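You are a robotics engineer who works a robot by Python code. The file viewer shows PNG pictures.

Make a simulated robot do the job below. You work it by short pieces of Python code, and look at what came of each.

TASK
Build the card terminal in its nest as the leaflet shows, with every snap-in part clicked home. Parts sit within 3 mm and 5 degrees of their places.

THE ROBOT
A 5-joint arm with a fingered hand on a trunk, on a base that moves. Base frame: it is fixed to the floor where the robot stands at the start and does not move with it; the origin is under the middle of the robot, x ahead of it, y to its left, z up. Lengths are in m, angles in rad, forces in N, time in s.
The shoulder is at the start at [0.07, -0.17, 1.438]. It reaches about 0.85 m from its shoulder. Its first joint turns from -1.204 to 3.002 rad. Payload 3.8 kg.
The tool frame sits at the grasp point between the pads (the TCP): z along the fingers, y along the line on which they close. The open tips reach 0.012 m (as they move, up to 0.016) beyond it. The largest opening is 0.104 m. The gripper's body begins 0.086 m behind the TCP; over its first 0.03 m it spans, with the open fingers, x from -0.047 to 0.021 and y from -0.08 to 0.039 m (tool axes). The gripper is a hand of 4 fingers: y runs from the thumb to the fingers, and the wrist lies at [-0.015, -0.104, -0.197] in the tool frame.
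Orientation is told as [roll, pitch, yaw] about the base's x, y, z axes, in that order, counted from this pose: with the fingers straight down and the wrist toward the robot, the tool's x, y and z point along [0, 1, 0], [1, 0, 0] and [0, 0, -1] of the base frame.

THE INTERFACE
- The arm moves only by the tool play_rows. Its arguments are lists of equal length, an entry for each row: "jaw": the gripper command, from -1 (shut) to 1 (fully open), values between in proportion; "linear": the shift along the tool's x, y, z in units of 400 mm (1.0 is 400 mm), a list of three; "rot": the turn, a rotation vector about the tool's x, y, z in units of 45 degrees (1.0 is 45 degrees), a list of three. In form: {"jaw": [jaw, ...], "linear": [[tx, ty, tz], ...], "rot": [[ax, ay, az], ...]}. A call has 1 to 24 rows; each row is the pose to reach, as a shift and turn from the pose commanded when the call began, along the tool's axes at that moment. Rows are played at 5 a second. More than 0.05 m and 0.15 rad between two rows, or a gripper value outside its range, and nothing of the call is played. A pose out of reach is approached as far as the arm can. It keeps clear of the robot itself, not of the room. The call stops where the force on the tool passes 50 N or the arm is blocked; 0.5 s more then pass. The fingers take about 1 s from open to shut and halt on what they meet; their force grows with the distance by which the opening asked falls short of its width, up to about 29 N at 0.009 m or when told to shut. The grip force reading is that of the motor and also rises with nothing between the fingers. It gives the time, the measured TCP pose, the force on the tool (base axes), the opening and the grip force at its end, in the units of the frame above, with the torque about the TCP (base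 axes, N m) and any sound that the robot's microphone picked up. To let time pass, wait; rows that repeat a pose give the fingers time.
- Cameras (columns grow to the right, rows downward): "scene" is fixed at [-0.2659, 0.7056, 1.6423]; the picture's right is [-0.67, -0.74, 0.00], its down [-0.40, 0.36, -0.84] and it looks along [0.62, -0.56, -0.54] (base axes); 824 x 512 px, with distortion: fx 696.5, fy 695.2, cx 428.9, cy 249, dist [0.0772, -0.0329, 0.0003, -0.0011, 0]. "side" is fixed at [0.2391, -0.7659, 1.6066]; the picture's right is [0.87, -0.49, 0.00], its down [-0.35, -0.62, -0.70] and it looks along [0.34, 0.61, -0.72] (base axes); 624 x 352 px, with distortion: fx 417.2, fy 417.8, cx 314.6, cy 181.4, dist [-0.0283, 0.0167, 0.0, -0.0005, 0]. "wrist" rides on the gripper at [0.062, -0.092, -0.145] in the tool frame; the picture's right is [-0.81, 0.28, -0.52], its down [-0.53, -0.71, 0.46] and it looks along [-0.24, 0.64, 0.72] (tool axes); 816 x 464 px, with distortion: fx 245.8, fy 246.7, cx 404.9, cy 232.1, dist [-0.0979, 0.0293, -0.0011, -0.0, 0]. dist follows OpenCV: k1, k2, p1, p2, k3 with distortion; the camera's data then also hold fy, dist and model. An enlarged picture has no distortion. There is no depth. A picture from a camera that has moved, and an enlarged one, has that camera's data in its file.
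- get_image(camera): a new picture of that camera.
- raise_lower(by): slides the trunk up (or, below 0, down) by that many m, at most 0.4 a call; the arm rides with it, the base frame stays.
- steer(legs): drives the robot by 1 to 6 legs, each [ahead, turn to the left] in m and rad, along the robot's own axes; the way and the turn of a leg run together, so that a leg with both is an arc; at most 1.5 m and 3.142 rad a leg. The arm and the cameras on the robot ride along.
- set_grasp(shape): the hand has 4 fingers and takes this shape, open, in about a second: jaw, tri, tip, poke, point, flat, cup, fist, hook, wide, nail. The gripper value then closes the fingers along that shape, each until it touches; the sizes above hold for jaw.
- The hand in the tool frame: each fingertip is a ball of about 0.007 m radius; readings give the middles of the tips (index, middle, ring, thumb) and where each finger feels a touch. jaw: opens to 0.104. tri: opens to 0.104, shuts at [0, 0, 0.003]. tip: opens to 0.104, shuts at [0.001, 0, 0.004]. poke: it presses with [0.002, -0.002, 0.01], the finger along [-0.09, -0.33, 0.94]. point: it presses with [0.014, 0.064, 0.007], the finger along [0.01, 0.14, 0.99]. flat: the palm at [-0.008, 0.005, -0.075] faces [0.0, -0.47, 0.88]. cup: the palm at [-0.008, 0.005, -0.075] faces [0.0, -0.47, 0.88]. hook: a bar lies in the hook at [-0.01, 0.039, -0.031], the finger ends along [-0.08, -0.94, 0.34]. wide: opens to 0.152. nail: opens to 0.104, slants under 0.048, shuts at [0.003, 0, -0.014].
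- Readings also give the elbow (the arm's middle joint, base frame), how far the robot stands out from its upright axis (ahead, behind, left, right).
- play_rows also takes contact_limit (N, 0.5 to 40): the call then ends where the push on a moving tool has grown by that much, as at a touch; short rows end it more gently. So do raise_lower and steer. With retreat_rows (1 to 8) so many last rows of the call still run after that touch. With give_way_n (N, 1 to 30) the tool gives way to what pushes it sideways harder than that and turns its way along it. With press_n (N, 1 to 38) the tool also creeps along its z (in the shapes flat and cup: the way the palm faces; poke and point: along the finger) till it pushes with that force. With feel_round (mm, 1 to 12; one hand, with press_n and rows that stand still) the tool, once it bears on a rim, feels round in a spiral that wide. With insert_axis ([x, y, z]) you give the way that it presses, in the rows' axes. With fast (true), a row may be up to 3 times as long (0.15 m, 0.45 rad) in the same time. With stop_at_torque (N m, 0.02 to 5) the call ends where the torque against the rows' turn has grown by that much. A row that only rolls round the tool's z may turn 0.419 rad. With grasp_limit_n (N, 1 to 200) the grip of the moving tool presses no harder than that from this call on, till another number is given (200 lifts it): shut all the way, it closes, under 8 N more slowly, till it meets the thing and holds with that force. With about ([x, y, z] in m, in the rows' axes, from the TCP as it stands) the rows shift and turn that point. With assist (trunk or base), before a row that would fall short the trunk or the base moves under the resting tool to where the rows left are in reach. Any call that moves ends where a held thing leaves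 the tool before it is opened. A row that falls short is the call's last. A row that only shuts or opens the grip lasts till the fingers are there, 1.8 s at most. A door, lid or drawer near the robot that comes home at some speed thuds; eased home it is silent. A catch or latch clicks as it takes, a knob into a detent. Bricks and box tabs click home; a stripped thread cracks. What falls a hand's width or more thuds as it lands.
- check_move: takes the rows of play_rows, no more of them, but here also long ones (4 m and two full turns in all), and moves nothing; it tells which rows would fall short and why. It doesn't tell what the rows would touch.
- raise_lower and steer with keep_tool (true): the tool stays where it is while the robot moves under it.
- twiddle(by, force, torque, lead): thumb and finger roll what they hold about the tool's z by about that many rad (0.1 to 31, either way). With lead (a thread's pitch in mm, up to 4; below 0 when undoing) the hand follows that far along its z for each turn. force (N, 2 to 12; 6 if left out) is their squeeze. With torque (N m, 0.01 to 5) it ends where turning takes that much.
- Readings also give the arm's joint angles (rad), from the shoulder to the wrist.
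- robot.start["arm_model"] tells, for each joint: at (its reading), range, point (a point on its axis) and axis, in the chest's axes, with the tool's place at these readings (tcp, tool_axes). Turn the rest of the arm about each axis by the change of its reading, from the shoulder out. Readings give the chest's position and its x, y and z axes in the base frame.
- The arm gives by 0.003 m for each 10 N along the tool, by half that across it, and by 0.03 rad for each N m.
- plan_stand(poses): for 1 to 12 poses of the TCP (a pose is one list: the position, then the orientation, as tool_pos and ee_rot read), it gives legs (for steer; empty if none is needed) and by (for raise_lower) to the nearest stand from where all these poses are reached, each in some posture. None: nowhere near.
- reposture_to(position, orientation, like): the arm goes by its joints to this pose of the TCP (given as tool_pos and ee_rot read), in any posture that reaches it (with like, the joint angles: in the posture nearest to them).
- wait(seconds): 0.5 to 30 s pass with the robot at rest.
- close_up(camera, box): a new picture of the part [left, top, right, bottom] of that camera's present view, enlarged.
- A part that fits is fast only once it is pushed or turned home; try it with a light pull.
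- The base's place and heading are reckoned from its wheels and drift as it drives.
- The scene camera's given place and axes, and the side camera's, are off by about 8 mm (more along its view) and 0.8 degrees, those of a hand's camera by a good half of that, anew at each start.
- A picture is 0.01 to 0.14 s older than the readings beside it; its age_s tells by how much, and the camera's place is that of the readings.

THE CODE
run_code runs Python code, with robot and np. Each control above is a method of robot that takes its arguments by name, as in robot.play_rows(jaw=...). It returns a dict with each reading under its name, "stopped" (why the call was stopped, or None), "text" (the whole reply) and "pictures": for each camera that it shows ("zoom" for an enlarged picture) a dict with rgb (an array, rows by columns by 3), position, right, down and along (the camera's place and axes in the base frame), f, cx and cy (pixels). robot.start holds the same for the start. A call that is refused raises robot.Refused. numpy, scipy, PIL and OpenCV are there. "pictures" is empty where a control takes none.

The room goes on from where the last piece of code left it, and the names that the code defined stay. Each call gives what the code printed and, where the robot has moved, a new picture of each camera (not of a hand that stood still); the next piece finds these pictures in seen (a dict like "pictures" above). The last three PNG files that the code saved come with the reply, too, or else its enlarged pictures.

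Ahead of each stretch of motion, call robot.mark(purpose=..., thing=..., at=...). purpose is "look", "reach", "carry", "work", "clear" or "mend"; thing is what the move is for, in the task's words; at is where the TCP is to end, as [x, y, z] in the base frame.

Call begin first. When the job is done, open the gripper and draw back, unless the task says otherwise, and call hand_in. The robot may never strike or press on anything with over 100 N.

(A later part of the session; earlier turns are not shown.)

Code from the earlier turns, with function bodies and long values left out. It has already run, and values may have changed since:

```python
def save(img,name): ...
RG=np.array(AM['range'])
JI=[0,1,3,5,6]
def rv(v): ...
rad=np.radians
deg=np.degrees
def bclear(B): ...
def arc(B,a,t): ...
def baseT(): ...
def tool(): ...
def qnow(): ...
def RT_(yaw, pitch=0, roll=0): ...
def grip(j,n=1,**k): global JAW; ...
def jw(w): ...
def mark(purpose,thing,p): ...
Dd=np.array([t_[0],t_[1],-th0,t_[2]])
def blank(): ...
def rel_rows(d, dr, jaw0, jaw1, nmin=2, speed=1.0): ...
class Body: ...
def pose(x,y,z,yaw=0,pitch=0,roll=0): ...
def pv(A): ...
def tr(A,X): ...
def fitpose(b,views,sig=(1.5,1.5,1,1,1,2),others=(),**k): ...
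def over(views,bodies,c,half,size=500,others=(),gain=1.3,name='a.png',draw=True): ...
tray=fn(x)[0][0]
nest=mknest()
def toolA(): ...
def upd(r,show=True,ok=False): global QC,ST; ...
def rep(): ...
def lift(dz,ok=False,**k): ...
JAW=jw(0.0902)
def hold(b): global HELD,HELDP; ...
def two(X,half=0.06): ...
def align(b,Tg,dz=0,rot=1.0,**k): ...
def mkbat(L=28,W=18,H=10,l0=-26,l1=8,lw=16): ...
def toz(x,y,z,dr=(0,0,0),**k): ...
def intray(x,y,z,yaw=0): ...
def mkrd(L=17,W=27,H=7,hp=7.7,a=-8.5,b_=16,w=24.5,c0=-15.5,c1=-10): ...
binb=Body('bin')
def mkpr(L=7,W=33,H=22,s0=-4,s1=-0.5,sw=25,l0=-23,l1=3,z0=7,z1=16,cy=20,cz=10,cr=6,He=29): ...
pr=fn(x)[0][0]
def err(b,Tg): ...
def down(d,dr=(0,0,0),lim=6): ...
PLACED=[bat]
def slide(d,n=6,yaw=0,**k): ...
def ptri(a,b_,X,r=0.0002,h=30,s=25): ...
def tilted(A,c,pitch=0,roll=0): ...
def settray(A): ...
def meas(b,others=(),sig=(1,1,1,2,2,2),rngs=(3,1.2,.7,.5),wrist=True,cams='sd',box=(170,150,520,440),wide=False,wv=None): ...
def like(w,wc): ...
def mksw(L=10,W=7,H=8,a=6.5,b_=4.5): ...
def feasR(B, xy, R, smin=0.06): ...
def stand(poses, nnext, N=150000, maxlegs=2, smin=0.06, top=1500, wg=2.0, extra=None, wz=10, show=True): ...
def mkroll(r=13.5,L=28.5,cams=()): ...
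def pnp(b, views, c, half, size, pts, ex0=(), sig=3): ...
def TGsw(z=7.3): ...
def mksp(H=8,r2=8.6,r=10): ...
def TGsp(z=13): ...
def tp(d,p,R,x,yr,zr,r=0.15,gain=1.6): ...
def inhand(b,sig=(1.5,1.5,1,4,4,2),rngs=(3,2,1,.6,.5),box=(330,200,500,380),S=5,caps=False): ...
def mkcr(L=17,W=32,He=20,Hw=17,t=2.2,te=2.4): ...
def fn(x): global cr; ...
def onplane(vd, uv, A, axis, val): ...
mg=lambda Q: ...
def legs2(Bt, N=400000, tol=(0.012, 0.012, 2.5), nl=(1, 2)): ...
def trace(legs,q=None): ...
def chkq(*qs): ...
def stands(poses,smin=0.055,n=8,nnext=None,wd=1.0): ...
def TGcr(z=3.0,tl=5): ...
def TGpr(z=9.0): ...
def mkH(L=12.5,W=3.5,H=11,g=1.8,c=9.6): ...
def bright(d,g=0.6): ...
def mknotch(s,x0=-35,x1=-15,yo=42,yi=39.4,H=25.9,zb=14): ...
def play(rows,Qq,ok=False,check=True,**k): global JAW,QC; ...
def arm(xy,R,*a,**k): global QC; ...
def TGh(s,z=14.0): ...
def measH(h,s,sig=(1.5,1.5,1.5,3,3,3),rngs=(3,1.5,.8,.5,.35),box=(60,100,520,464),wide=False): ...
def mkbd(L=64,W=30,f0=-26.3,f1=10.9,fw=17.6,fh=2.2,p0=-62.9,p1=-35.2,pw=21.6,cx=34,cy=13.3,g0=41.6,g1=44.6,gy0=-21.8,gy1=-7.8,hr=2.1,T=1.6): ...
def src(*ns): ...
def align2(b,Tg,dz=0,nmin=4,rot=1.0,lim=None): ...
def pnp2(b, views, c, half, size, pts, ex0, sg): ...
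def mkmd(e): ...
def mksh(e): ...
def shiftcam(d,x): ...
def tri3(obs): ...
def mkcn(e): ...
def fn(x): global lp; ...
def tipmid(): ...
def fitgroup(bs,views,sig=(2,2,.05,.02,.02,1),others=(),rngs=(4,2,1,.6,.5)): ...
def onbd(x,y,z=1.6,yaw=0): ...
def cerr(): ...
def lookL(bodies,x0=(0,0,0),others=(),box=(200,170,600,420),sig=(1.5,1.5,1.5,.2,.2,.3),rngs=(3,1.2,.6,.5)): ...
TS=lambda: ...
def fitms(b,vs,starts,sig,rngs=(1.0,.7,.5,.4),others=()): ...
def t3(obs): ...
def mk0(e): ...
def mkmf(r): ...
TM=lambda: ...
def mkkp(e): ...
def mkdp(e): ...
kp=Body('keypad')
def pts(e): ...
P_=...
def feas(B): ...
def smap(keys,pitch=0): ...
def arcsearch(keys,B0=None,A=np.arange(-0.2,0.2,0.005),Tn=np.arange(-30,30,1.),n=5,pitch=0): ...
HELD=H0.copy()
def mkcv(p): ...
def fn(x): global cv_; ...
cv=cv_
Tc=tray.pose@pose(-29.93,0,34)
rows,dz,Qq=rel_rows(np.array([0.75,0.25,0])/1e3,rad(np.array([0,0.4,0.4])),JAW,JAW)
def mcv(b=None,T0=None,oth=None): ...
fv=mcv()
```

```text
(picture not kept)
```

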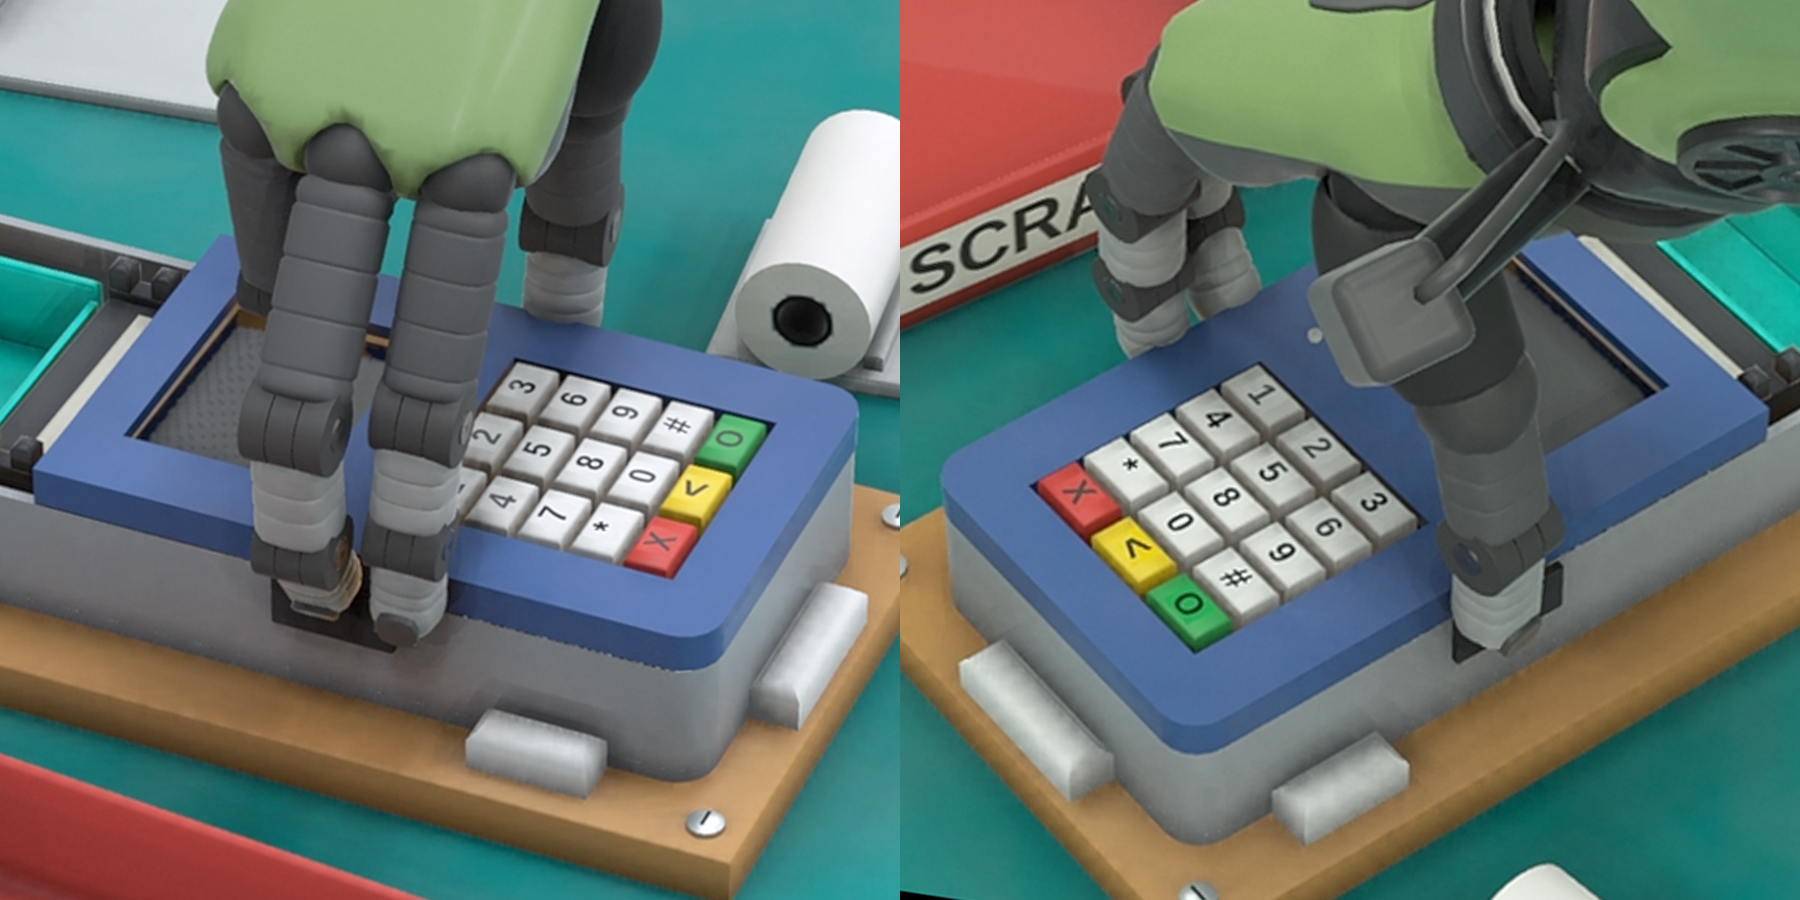

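```python
blank()
mark('work','front cover',tool()[0]-[0,0,0.002])
lift(-0.004,ok=True,contact_limit=8);print(ST['touch'],ST['fingertips'])
fv=mcv()
```

```text
>> ['heard: snap']
t=699.8 tcp [-31.1   0.5  43. ] rpy [-1.38 -0.52 90.46] F [0.3, 0.0, 6.5] w 0.0801 gf 5.9  {'heard': 'snap'}
[[0.0096, 0.0424, 0.0043], [-0.0083, 0.0417, 0.0052], None, [-0.0002, -0.0429, 0.0033]] [[0.0093, 0.0472, 0.0037], [-0.0067, 0.0472, 0.0039], [-0.0259, -0.0039, -0.0661], [0.0006, -0.048, 0.0029]]
tray [-0.14 -0.13  9.99  0.12  0.08 -0.04]
fit [((415, 414), 'inl 374', '0.10'), ((448, 417), 'inl 357', '0.05')] sd [0.04 0.05 0.04 0.08 0.04 0.05]
front cover [-30.08  -0.17  43.98   0.21   0.07  -0.07]
[-0.06  0.   -0.05 -0.02 -0.01  0.1 ]
at 700 s; pictures: scene, wrist, side, z.png
```

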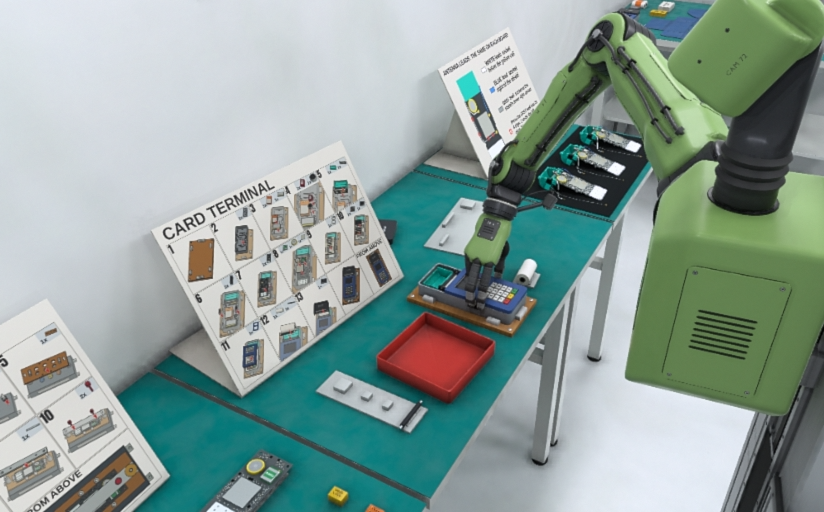

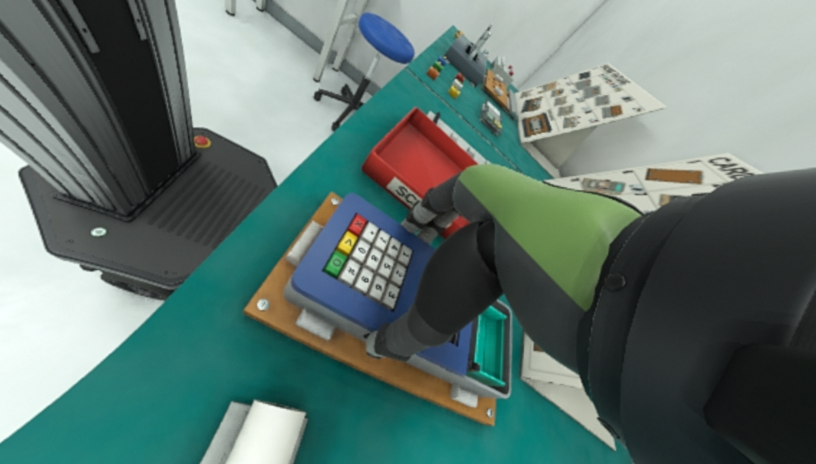

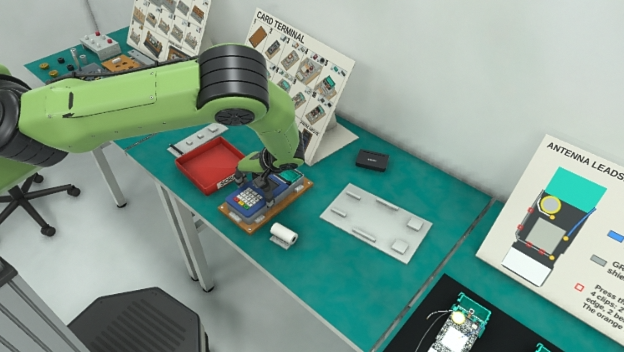

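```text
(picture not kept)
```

```python
blank()
mark('clear','front cover',tool()[0]+[0,0,0.035])
grip(jw(0.096),1)
lift(0.04);hold(None);QC=qnow()
fv=mcv();PLACED.append(cv)
over(fv,[cv],[0,0,35],110,size=900,draw=False,name='a.png')
pv_=two([0.06,0,0.035],0.05)
over(pv_,[cv],[62,0,33],48,size=900,draw=False,name='b.png',gain=1.8)
lv=two([-0.053,0.316,0.008],0.05)
over(lv,[cv],[-53,316,8],48,size=900,draw=False,name='c.png',gain=1.6)
```

```text
t=701.9 tcp [-29.4   0.1  41.6] rpy [-1.26 -0.52 90.46] F [0.0, -0.2, -0.1] w 0.0957 gf 0.1  {'mean force': [-0.1, 0.19, 0.42]}
t=703.0 tcp [-30.2  -1.   82.7] rpy [-1.26 -0.52 90.46] F [1.0, 0.6, -0.4] w 0.0957 gf 0.1  
tray [ 0.52  0.18 10.    0.18  0.08 -0.04]
fit [((510, 508), 'inl 452', '0.09'), ((487, 462), 'inl 408', '0.06')] sd [0.03 0.04 0.04 0.06 0.04 0.05]
front cover [-29.35   0.14  44.03   0.28   0.09  -0.  ]
[ 0.01  0.03 -0.01  0.04  0.01  0.1 ]
at 703 s; pictures: scene, wrist, side, a.png, b.png, c.png
```

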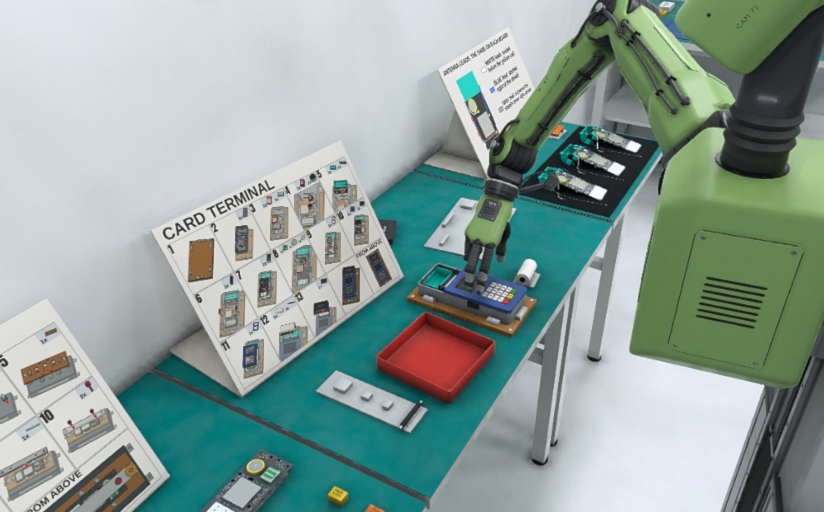

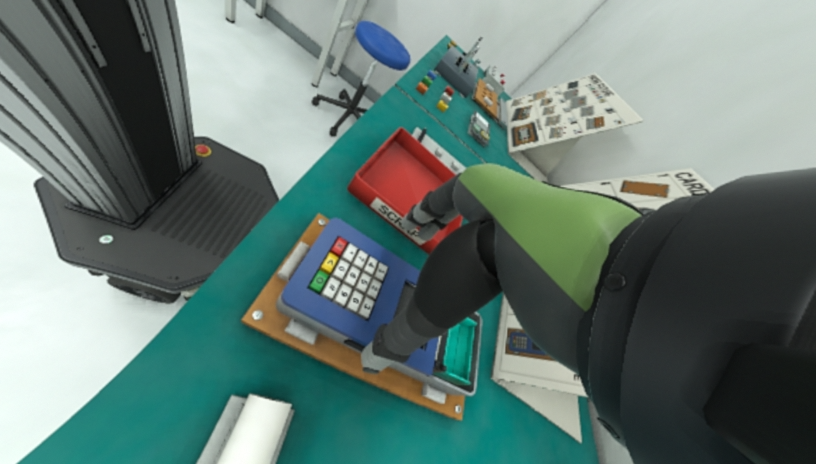

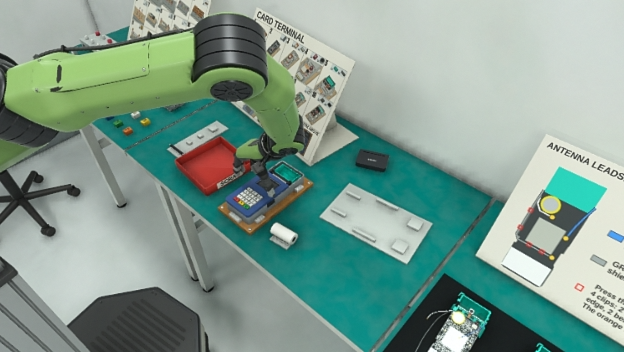

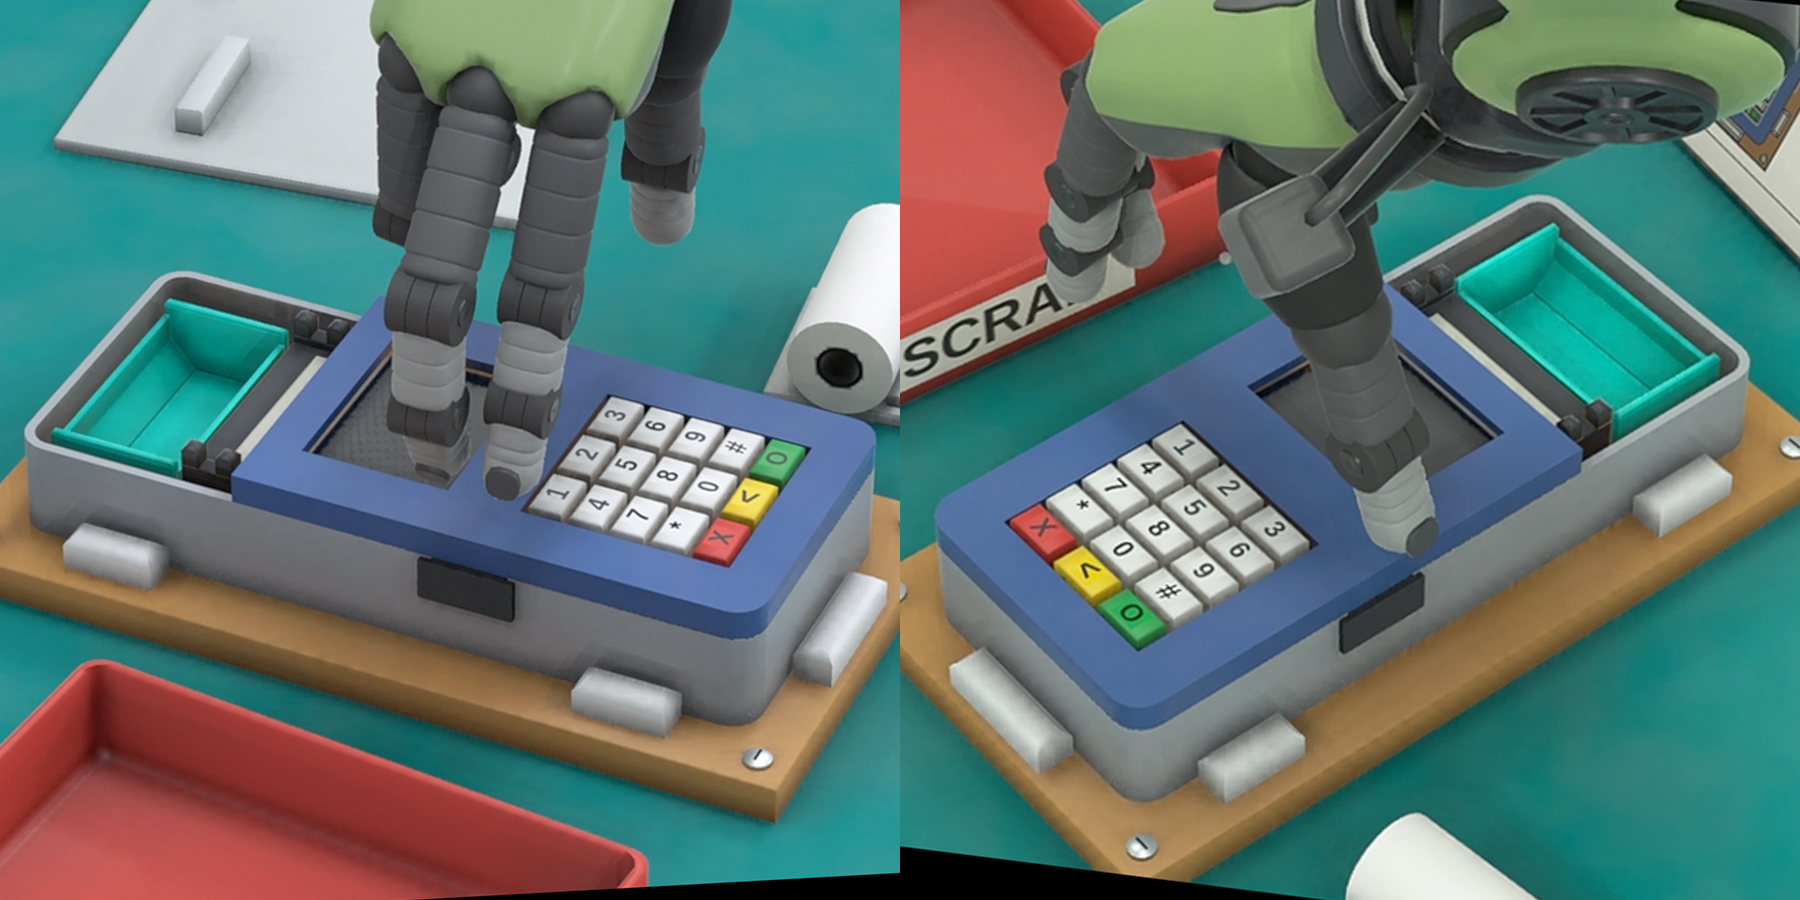

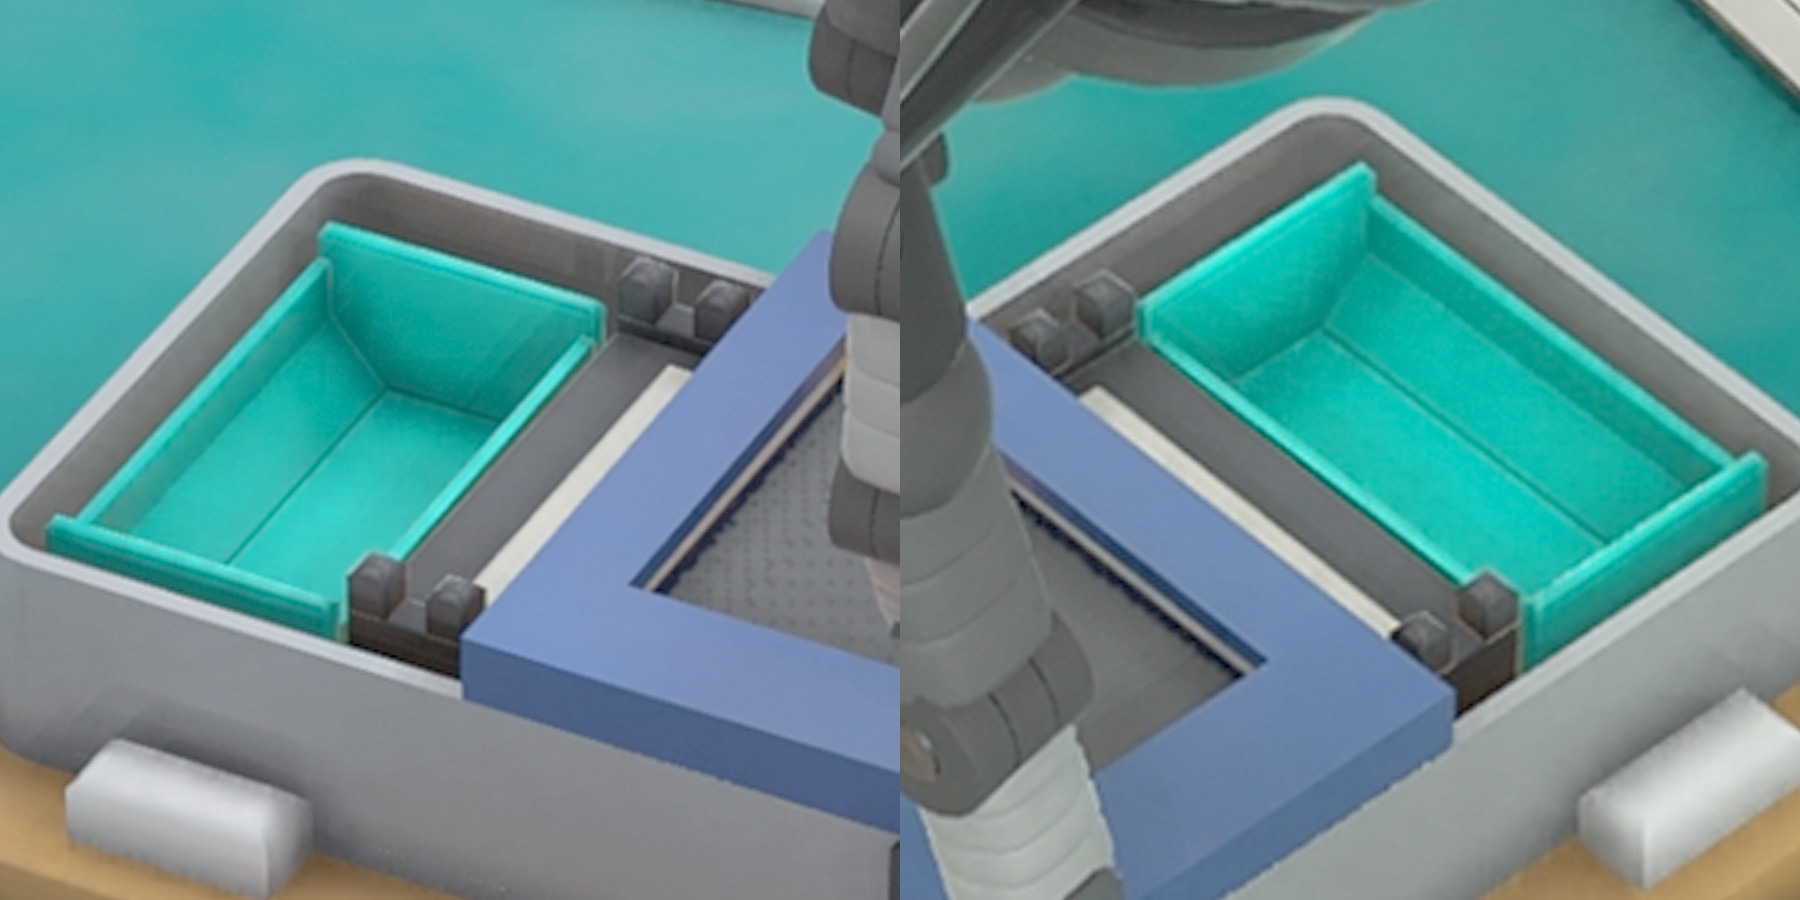

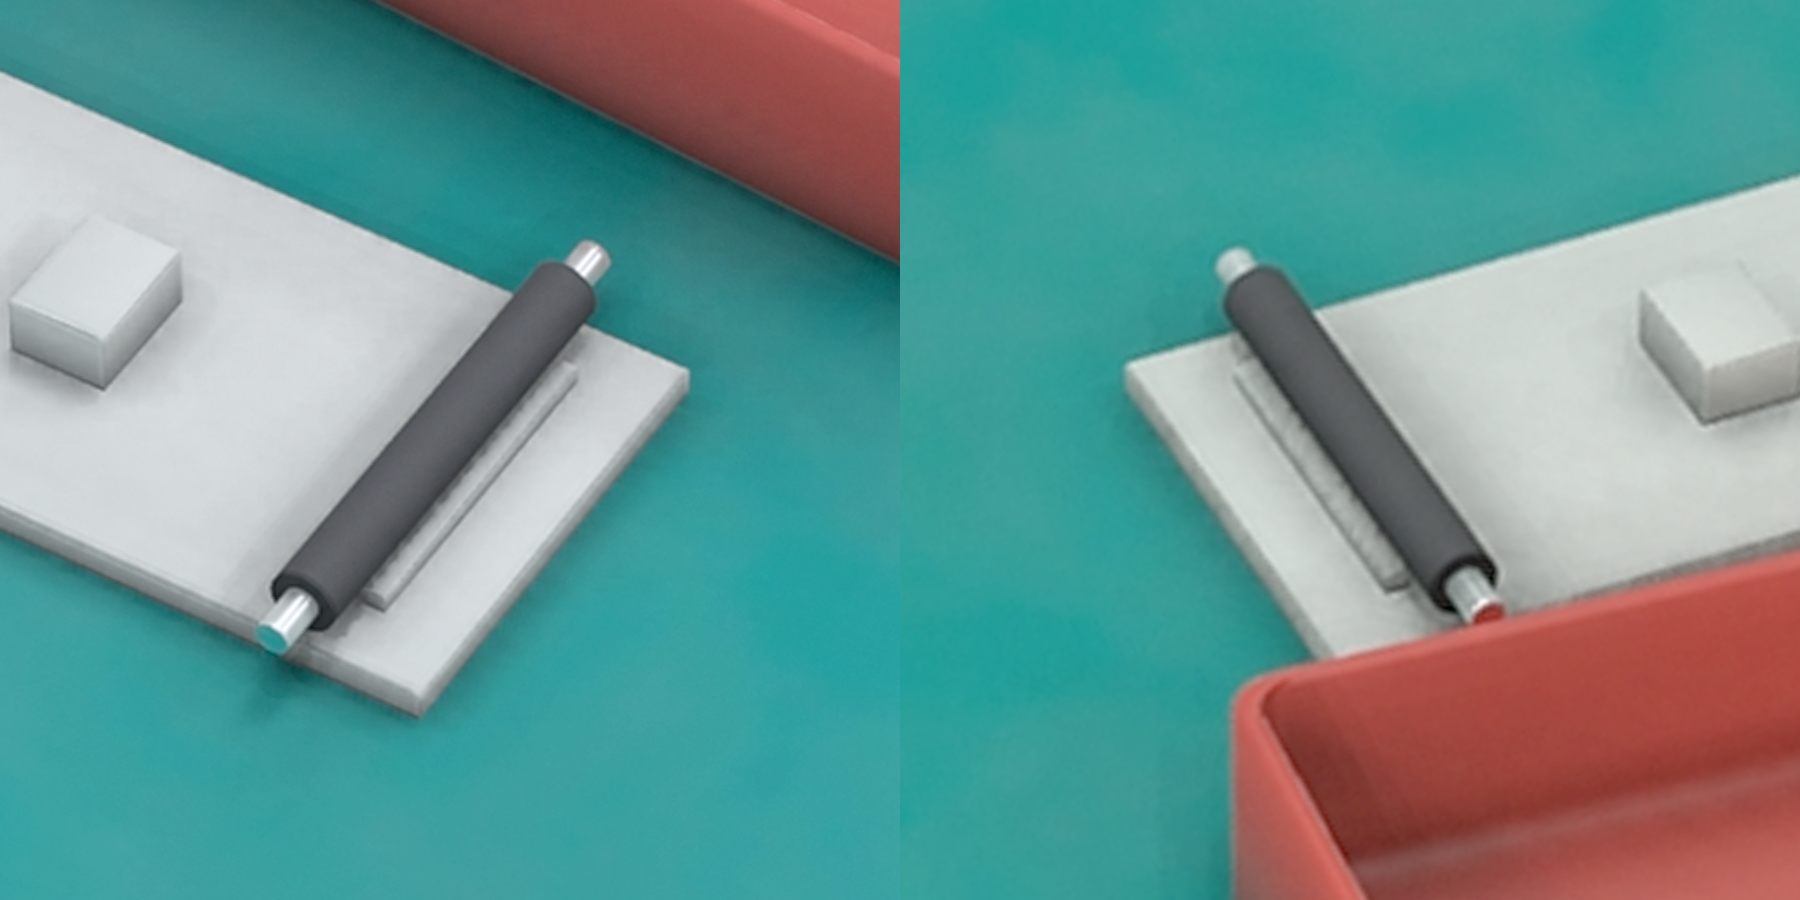

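```python
blank()
import io,contextlib
f_=io.StringIO()
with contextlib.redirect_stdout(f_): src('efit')
s_=f_.getvalue().replace('def efit(','def efitv(').replace("        for d in vs:\n            cam=","        own=np.concatenate([np.full(sum(c),getattr(b,'view',-1)) for b,c in zip(bs,cn)])\n        for jv,d in enumerate(vs):\n            cam=").replace("            if 'caps' in d:","            ok&=(own<0)|(own==jv)\n            if 'caps' in d:")
exec(s_)
def cylb(parts,A,d,j):
    # parts: (r,y0,y1) along the body's y; silhouette and visible end arcs for view j
    c=tr(np.linalg.inv(A),np.array(d['position'])[None]*1e3)[0];b=Body('cyl');b.view=j;b.pose=A;ph=np.arctan2(c[2],c[0]);D=np.hypot(c[0],c[2])
    for r,y0,y1,ends in parts:
        for s in(1,-1):
            a=ph+s*np.arccos(r/D);b.seg((r*np.cos(a),y0+.8,r*np.sin(a)),(r*np.cos(a),y1-.8,r*np.sin(a)))
        for y,sg in((y0,-1),(y1,1)):
            if ('-' if sg<0 else '+') not in ends: continue
            face=sg*(d['side'] if 'side' in d else c[1])>0;n=max(5,int(r*1.5))
            for a in list(ph+np.linspace(-1.2,1.2,n))+(list(ph+np.pi+np.linspace(-1.2,1.2,n)) if face and 'f' in ends else []):
                p=np.array([r*np.cos(a),y,r*np.sin(a)]);t=np.array([-np.sin(a),0,np.cos(a)])*.3;b.seg(p-t,p+t)
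    return b
def cylfit(b,views,sig=(1.5,1.5,1.5,2,.01,2),rngs=(3,1.5,.7,.5),others=(),p0=None,sp=None):
    A=b.pose.copy();p0=b.par if p0 is None else p0;sp=[] if sp is None else sp
    for d in views: d['side']=tr(np.linalg.inv(A),np.array(d['position'])[None]*1e3)[0][1]
    def fn(x):
        b.pose=A@pose(0,0,0);b.pose[:3,3]+=x[:3];b.pose[:3,:3]=rv(rad(np.array([x[3],0,x[5]])))@A[:3,:3];b.par=np.array(p0)+(x[6:] if len(sp) else 0)
        b.vb=[cylb(b.mk(b.par),b.pose,d,j) for j,d in enumerate(views)];return b.vb,views
    efitv(fn,np.zeros(6+len(sp)),list(sig)+list(sp),others,rngs=rngs);print(b.name,pv(b.pose),np.round(b.par,2))
def cylover(b,views,half,size=600,name='a.png',gain=1.5,c=None):
    save(np.hstack([over([d],[q],b.pose[:3,3] if c is None else c,half,size,name=None,gain=gain) for d,q in zip(views,b.vb)]),name)
pl=Body('platen roller');pl.mk=lambda p:[(p[0],-p[1],p[1],'+-'),(p[2],p[1]+1.5,p[3],'+f'),(p[2],-p[3],-p[1]-1.5,'-f')];pl.par=np.array([3.6,29,2,35.5])
def px2(d,c,half,size,uv):
    cam=np.array(d['position'])*1e3;v=np.array(c)-cam;v/=np.linalg.norm(v);r=np.cross(v,[0,0,1]);r/=np.linalg.norm(r);dn=np.cross(v,r);P=np.array(c)+((uv[0]-size/2)*r+(uv[1]-size/2)*dn)*2*half/size;return cam,(P-cam)/np.linalg.norm(P-cam)
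def tri2(vs,c,half,size,uvs):
    M_=np.zeros((3,3));y=np.zeros(3);R=[px2(d,c,half,size,uv) for d,uv in zip(vs,uvs)]
    for o,n in R: Q=np.eye(3)-np.outer(n,n);M_+=Q;y+=Q@o
    X=np.linalg.solve(M_,y);return X.round(2),round(max(np.linalg.norm(np.cross(X-o,n)) for o,n in R),2)
e1=tri2(lv,[-53,316,8],48,900,[(271,637),(330,262)]);e2=tri2(lv,[-53,316,8],48,900,[(594,254),(590,615)]);print(e1,e2)
m=(e1[0]+e2[0])/2;dv=e1[0]-e2[0];pl.pose=pose(*m,deg(np.arctan2(-dv[0],dv[1])));print(pv(pl.pose),np.linalg.norm(dv))
cylfit(pl,lv,others=[binb],sp=[.5,1,.3,1]);cylover(pl,lv,48,900)
Ti=np.linalg.inv(tray.pose)
for nm,uv in [('V left',[(226,565),(423,326)]),('V right',[(386,388),(705,540)]),('slot floor L',[(418,608),(172,332)]),('slot floor R',[(683,318),(565,640)]),('tine far L',[(378,557),(205,275)]),('tine near L',[(454,580),(140,312)])]:
    X,e=tri2(pv_,[62,0,33],48,900,uv);print(nm,tr(Ti,X[None])[0].round(1),e)
print(np.round(pr.B,1).tolist());print(pv(Ti@pr.pose));print(np.round(cr.B,1).tolist());print(pv(Ti@cr.pose))
```

```text
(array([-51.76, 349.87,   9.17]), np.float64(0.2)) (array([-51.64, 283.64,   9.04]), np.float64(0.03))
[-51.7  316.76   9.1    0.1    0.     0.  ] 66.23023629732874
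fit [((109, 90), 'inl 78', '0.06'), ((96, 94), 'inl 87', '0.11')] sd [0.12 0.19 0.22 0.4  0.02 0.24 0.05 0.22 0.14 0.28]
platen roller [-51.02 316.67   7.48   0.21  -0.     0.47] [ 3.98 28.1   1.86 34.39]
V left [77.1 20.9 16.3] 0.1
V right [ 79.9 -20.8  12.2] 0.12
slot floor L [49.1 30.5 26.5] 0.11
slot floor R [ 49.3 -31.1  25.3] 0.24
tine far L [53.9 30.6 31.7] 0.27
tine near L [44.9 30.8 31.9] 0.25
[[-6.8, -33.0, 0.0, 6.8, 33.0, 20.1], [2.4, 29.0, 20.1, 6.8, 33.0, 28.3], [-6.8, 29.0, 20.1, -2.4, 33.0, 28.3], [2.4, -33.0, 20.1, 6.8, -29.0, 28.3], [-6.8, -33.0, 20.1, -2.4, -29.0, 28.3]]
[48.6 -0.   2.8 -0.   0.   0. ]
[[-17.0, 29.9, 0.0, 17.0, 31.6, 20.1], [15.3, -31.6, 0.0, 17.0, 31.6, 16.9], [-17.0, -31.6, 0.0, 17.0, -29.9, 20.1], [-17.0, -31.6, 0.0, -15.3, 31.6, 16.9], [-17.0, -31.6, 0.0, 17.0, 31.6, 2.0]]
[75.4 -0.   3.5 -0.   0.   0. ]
at 703 s; pictures: z.png, a.png
```

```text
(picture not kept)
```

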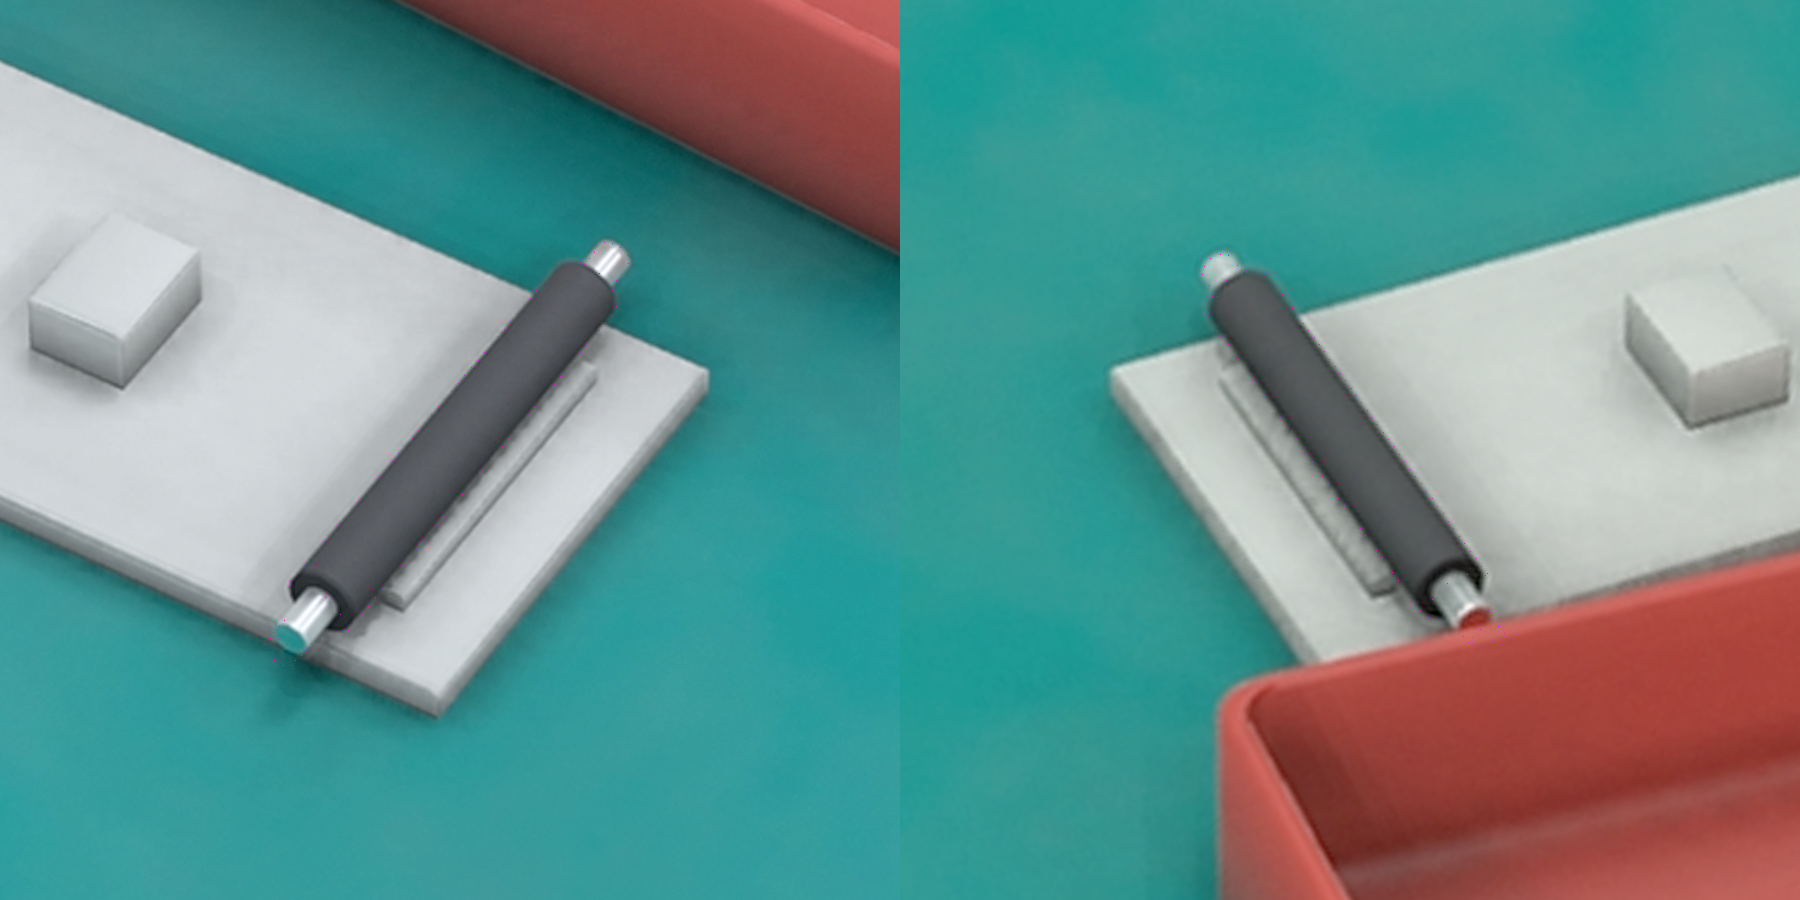

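```python
blank()
_ev=efitv
def cylfit(b,views,sig=(1.5,1.5,1.5,2,.01,2),rngs=(3,1.5,.7,.5),others=(),p0=None,sp=None,search=True):
    A=b.pose.copy();p0=b.par if p0 is None else p0;sp=[] if sp is None else sp
    for d in views: d['side']=tr(np.linalg.inv(A),np.array(d['position'])[None]*1e3)[0][1]
    nn=[max(5,int(q[0]*1.5)) for q in b.mk(p0)]
    def fn(x):
        b.pose=A.copy();b.pose[:3,3]+=x[:3];b.pose[:3,:3]=rv(rad(np.array([x[3],0,x[5]])))@A[:3,:3];b.par=np.array(p0)+(x[6:] if len(sp) else 0)
        b.vb=[cylb(b.mk(b.par),b.pose,d,j) for j,d in enumerate(views)];return b.vb,views
    efitv(fn,np.zeros(6+len(sp)),list(sig)+list(sp),others,rngs=rngs,search=search);print(b.name,pv(b.pose),np.round(b.par,2))
pl.pose=pose(-51.7,316.76,9.1,0.1);pl.par=np.array([3.5,27.5,2,33.1])
cylfit(pl,lv,sig=(.5,.5,.5,.5,.01,.5),others=[binb],sp=[.2,1,.2,.5],rngs=(.8,.6,.5,.4),search=False);cylover(pl,lv,42,900)
print(pv(lp.pose),np.round(lp.B,1).tolist())
for y in (0,90):
    print('pick',y);stands([((-0.0517,0.3168),RT_(y))],smin=0.055,n=6)
print('both');stands([((-0.0517,0.3168),RT_(0)),((0.049,0.0),RT_(0))],smin=0.05,n=6)
b0=baseT();print(b0[:2],deg(b0[2]),feas((b0[0],b0[1],deg(b0[2]))))
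```

```text
fit [((105, 89), 'inl 89', '0.05'), ((97, 96), 'inl 81', '0.13')] sd [0.08 0.12 0.14 0.25 0.02 0.17 0.05 0.16 0.1  0.16]
platen roller [-51.62 316.71   8.76  -0.09  -0.     0.06] [ 3.95 26.92  1.91 33.09]
[ -1.89 316.18  -0.    -0.21  -0.03  -0.  ] [[-64.3, -27.0, 0.0, 114.5, 28.0, 4.0], [69.2, -11.5, 4.0, 90.9, 12.8, 11.8], [26.5, -6.4, 4.0, 40.6, 7.3, 11.7]]
pick 0
2982 stands
[-0.7   0.64  8.  ] cost 7.2 s 0.107 [-0.31]
[-0.64  0.6   8.  ] cost 7.3 s 0.092 [-0.34]
[-0.66  0.6  12.  ] cost 7.3 s 0.091 [-0.36]
[-0.66  0.62  8.  ] cost 7.3 s 0.099 [-0.33]
[-0.68  0.62 12.  ] cost 7.3 s 0.098 [-0.35]
[-0.68  0.64  8.  ] cost 7.3 s 0.106 [-0.32]
pick 90
7223 stands
[-0.5   0.24 40.  ] cost -2.5 s 0.096 [-0.3]
[-0.52  0.24 40.  ] cost -2.5 s 0.102 [-0.3]
[-0.52  0.22 40.  ] cost -2.5 s 0.089 [-0.26]
[-0.5   0.22 40.  ] cost -2.4 s 0.084 [-0.27]
[-0.54  0.22 40.  ] cost -2.4 s 0.092 [-0.26]
[-0.48  0.24 44.  ] cost -2.4 s 0.096 [-0.35]
both
165 stands
[-0.56  0.56 12.  ] cost 8.5 s 0.069 [-0.37 -0.27]
[-0.54  0.56  8.  ] cost 8.5 s 0.069 [-0.36 -0.27]
[-0.36  0.68 -8.  ] cost 8.5 s 0.067 [-0.39 -0.25]
[-0.48  0.6   0.  ] cost 8.5 s 0.073 [-0.34 -0.25]
[-0.56  0.54 12.  ] cost 8.5 s 0.065 [-0.37 -0.29]
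[-0.46  0.62  0.  ] cost 8.5 s 0.069 [-0.35 -0.26]
[-0.4716  0.2457] 9.496975806609305 {'kpk': 0.067, 'kpp': 0.051, 'dpp': 0.066, 'cvk': 0.089, 'cvp': 0.12, 'rlk': 0.078, 'rlp': 0.077, 'plp0': 0.073, 'plp9': 0.058}
at 703 s; pictures: z.png, a.png
```

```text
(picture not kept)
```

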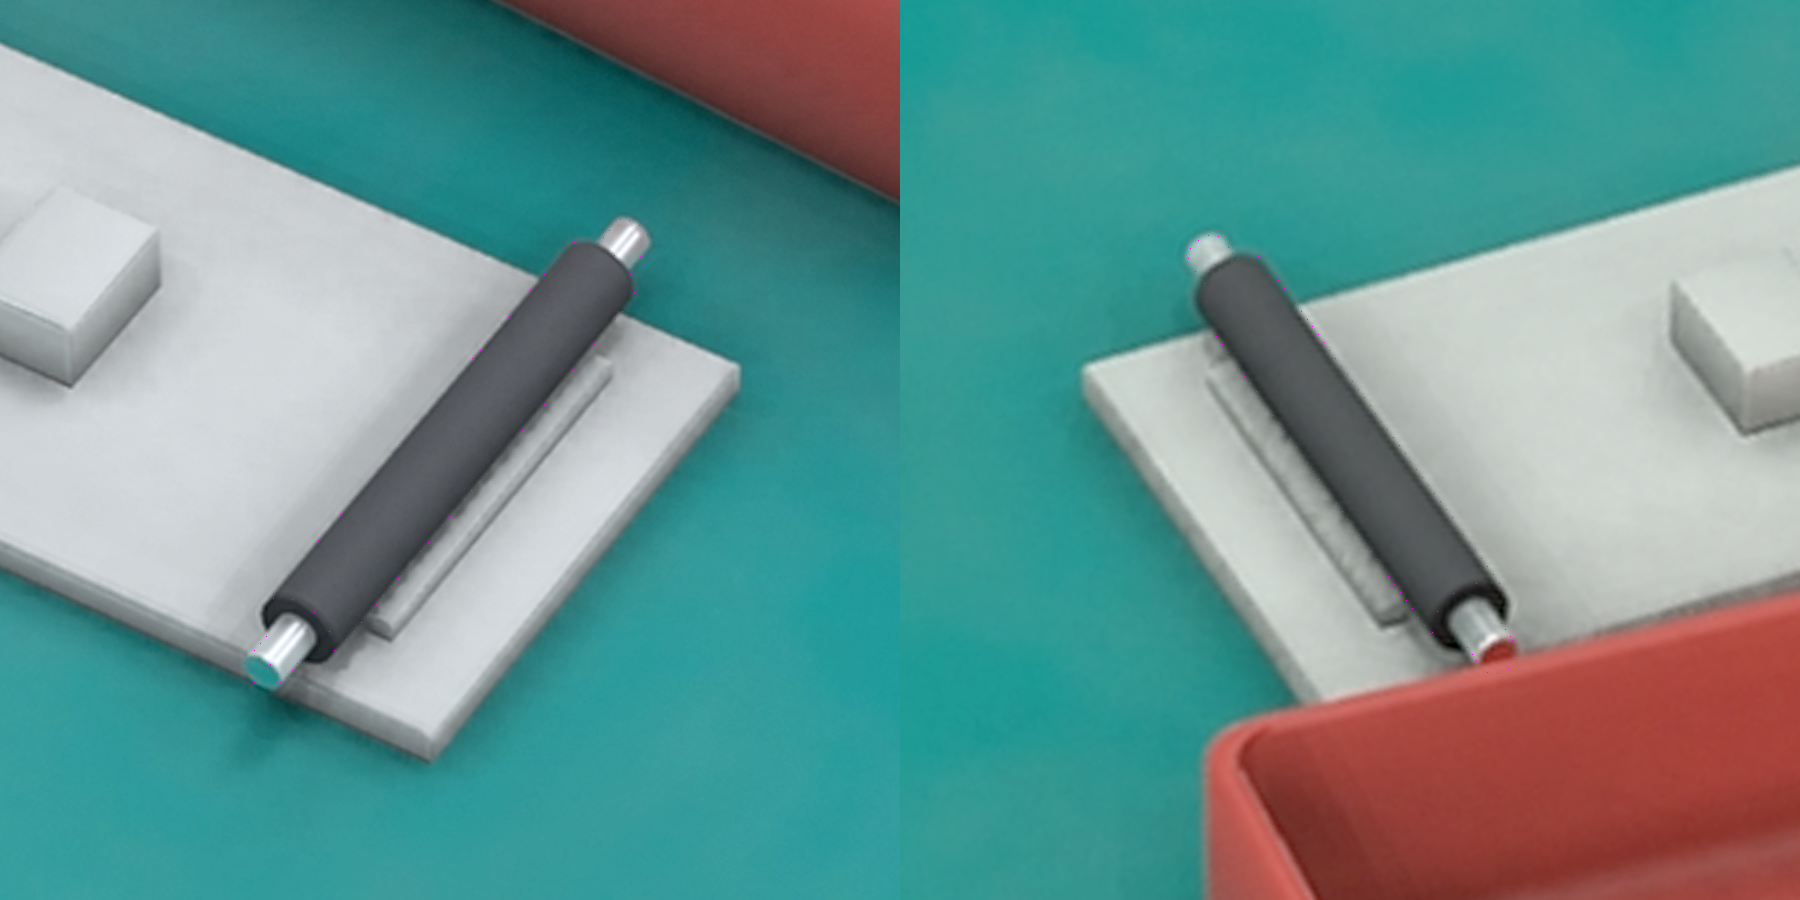

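```python
blank()
b0=baseT()
AA,TT=[x.ravel() for x in np.meshgrid(np.arange(-0.3,0.31,0.03),np.arange(-30,70,4.))];Bs=arc(np.tile(b0,(len(AA),1)),AA,rad(TT));okb=bclear(Bs)
for pt in (-45,-30,-15,15,30,45):
    for rl in (-15,0,15):
        ok,Q,s_,z=feasR(Bs,(-0.0516,0.3167),RT_(0,pt,rl),0.045);ok&=okb&(Q[:,2]>0.5)&(Q[:,2]<2.35)
        if ok.any():
            c=np.hypot(AA/0.15,rad(TT)/0.5)-60*np.minimum(s_,0.075);j=np.where(ok)[0][c[ok].argmin()];print(pt,rl,ok.sum(),AA[j].round(2),TT[j],np.r_[Bs[j,:2],deg(Bs[j,2])].round(2),s_[j].round(3),Q[j].round(2))
print(RG[JI])
for k in ('rlk9','rlp9'):
    xy,y=P_[k]
    for pt in (-15,0,15):
        ok,Q,s_,z=feasR(b0[None],xy,RT_(y,pt),0.0);print(k,pt,ok,Q.round(2),s_.round(3))
```

```text
[[-1.1519  2.9671]
 [-0.4014  2.5656]
 [ 0.0349  2.5133]
 [-2.0071  2.0071]
 [-3.002   3.002 ]]
rlk9 -15 [False] [[-1.08  1.83  1.54  0.69  0.38]] [0.124]
rlk9 0 [False] [[-1.17  2.02  1.43  0.87  0.63]] [0.12]
rlk9 15 [False] [[-1.24  2.17  1.28  1.12  0.85]] [0.116]
rlp9 -15 [False] [[-0.63  2.24  1.7   0.67  1.04]] [0.073]
rlp9 0 [False] [[-0.71  2.33  1.58  0.91  1.22]] [0.008]
rlp9 15 [False] [[-0.6   2.45  1.37  1.41  1.49]] [0.058]
at 703 s; pictures: z.png
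```

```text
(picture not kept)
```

```python
blank()
rv_=two([-0.062,-0.124,0.018],0.05)
rl=Body('paper roll');rl.mk=lambda p:[(p[0],-p[1],p[1],'+-f')];rl.par=np.array([14,28.6]);rl.pose=pose(-61.7,-123.6,18,7.1)
cylfit(rl,rv_,sig=(.7,.7,.7,.3,.01,1),sp=[.3,.5],rngs=(1.5,.8,.6,.5),search=False);cylover(rl,rv_,45,800)
Ti=np.linalg.inv(tray.pose)
def onpl(d,uv,ax,val):
    o,n=px2(d,[62,0,33],48,900,uv);o=tr(Ti,o[None])[0];n=Ti[:3,:3]@n;return (o+n*(val-o[ax])/n[ax]).round(1)
print('V',onpl(pv_[0],(386,388),1,-29.9),onpl(pv_[1],(423,326),1,29.9),'V top',onpl(pv_[0],(328,315),1,-29.9),onpl(pv_[1],(466,260),1,29.9))
for pt in (-10,-15,-20,-25,-30):
    ok,Q,s_,z=feasR(b0[None],(-0.0617,-0.1236),RT_(97,pt),0.0);print(pt,ok,Q.round(2),s_.round(3),RT_(97,pt)[:,2].round(2),z)
for h in (12,14,16,18,20):
    B=np.array([[b0[0],b0[1],rad(h)]])
    print(h,[(k,pt,)+tuple(np.round(feasR(B,P_[k][0],RT_(90,pt),0.0)[2],3)) for k in('rlp9','plp9') for pt in(0,-15)])
for h in (34,38,42,46):
    B=np.array([[b0[0],b0[1],rad(h)]])
    for pt in(0,-15):
        ok,Q,s_,z=feasR(B,(-0.0516,0.3167),RT_(90,pt),0.0);print(h,pt,ok,Q.round(2),s_.round(3))
```

```text
Traceback (most recent call last):
  File "code361", line 4, in <module>
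    cylfit(rl,rv_,sig=(.7,.7,.7,.3,.01,1),sp=[.3,.5],rngs=(1.5,.8,.6,.5),search=False);cylover(rl,rv_,45,800)
    ~~~~~~^^^^^^^^^^^^^^^^^^^^^^^^^^^^^^^^^^^^^^^^^^^^^^^^^^^^^^^^^^^^^^^^^^^^^^^^^^^^
  File "code359", line 10, in cylfit
    efitv(fn,np.zeros(6+len(sp)),list(sig)+list(sp),others,rngs=rngs,search=search);print(b.name,pv(b.pose),np.round(b.par,2))
    ~~~~~^^^^^^^^^^^^^^^^^^^^^^^^^^^^^^^^^^^^^^^^^^^^^^^^^^^^^^^^^^^^^^^^^^^^^^^^^^
ValueError: operands could not be broadcast together with shapes (268,) (274,) (268,)
at 703 s; pictures: z.png
```

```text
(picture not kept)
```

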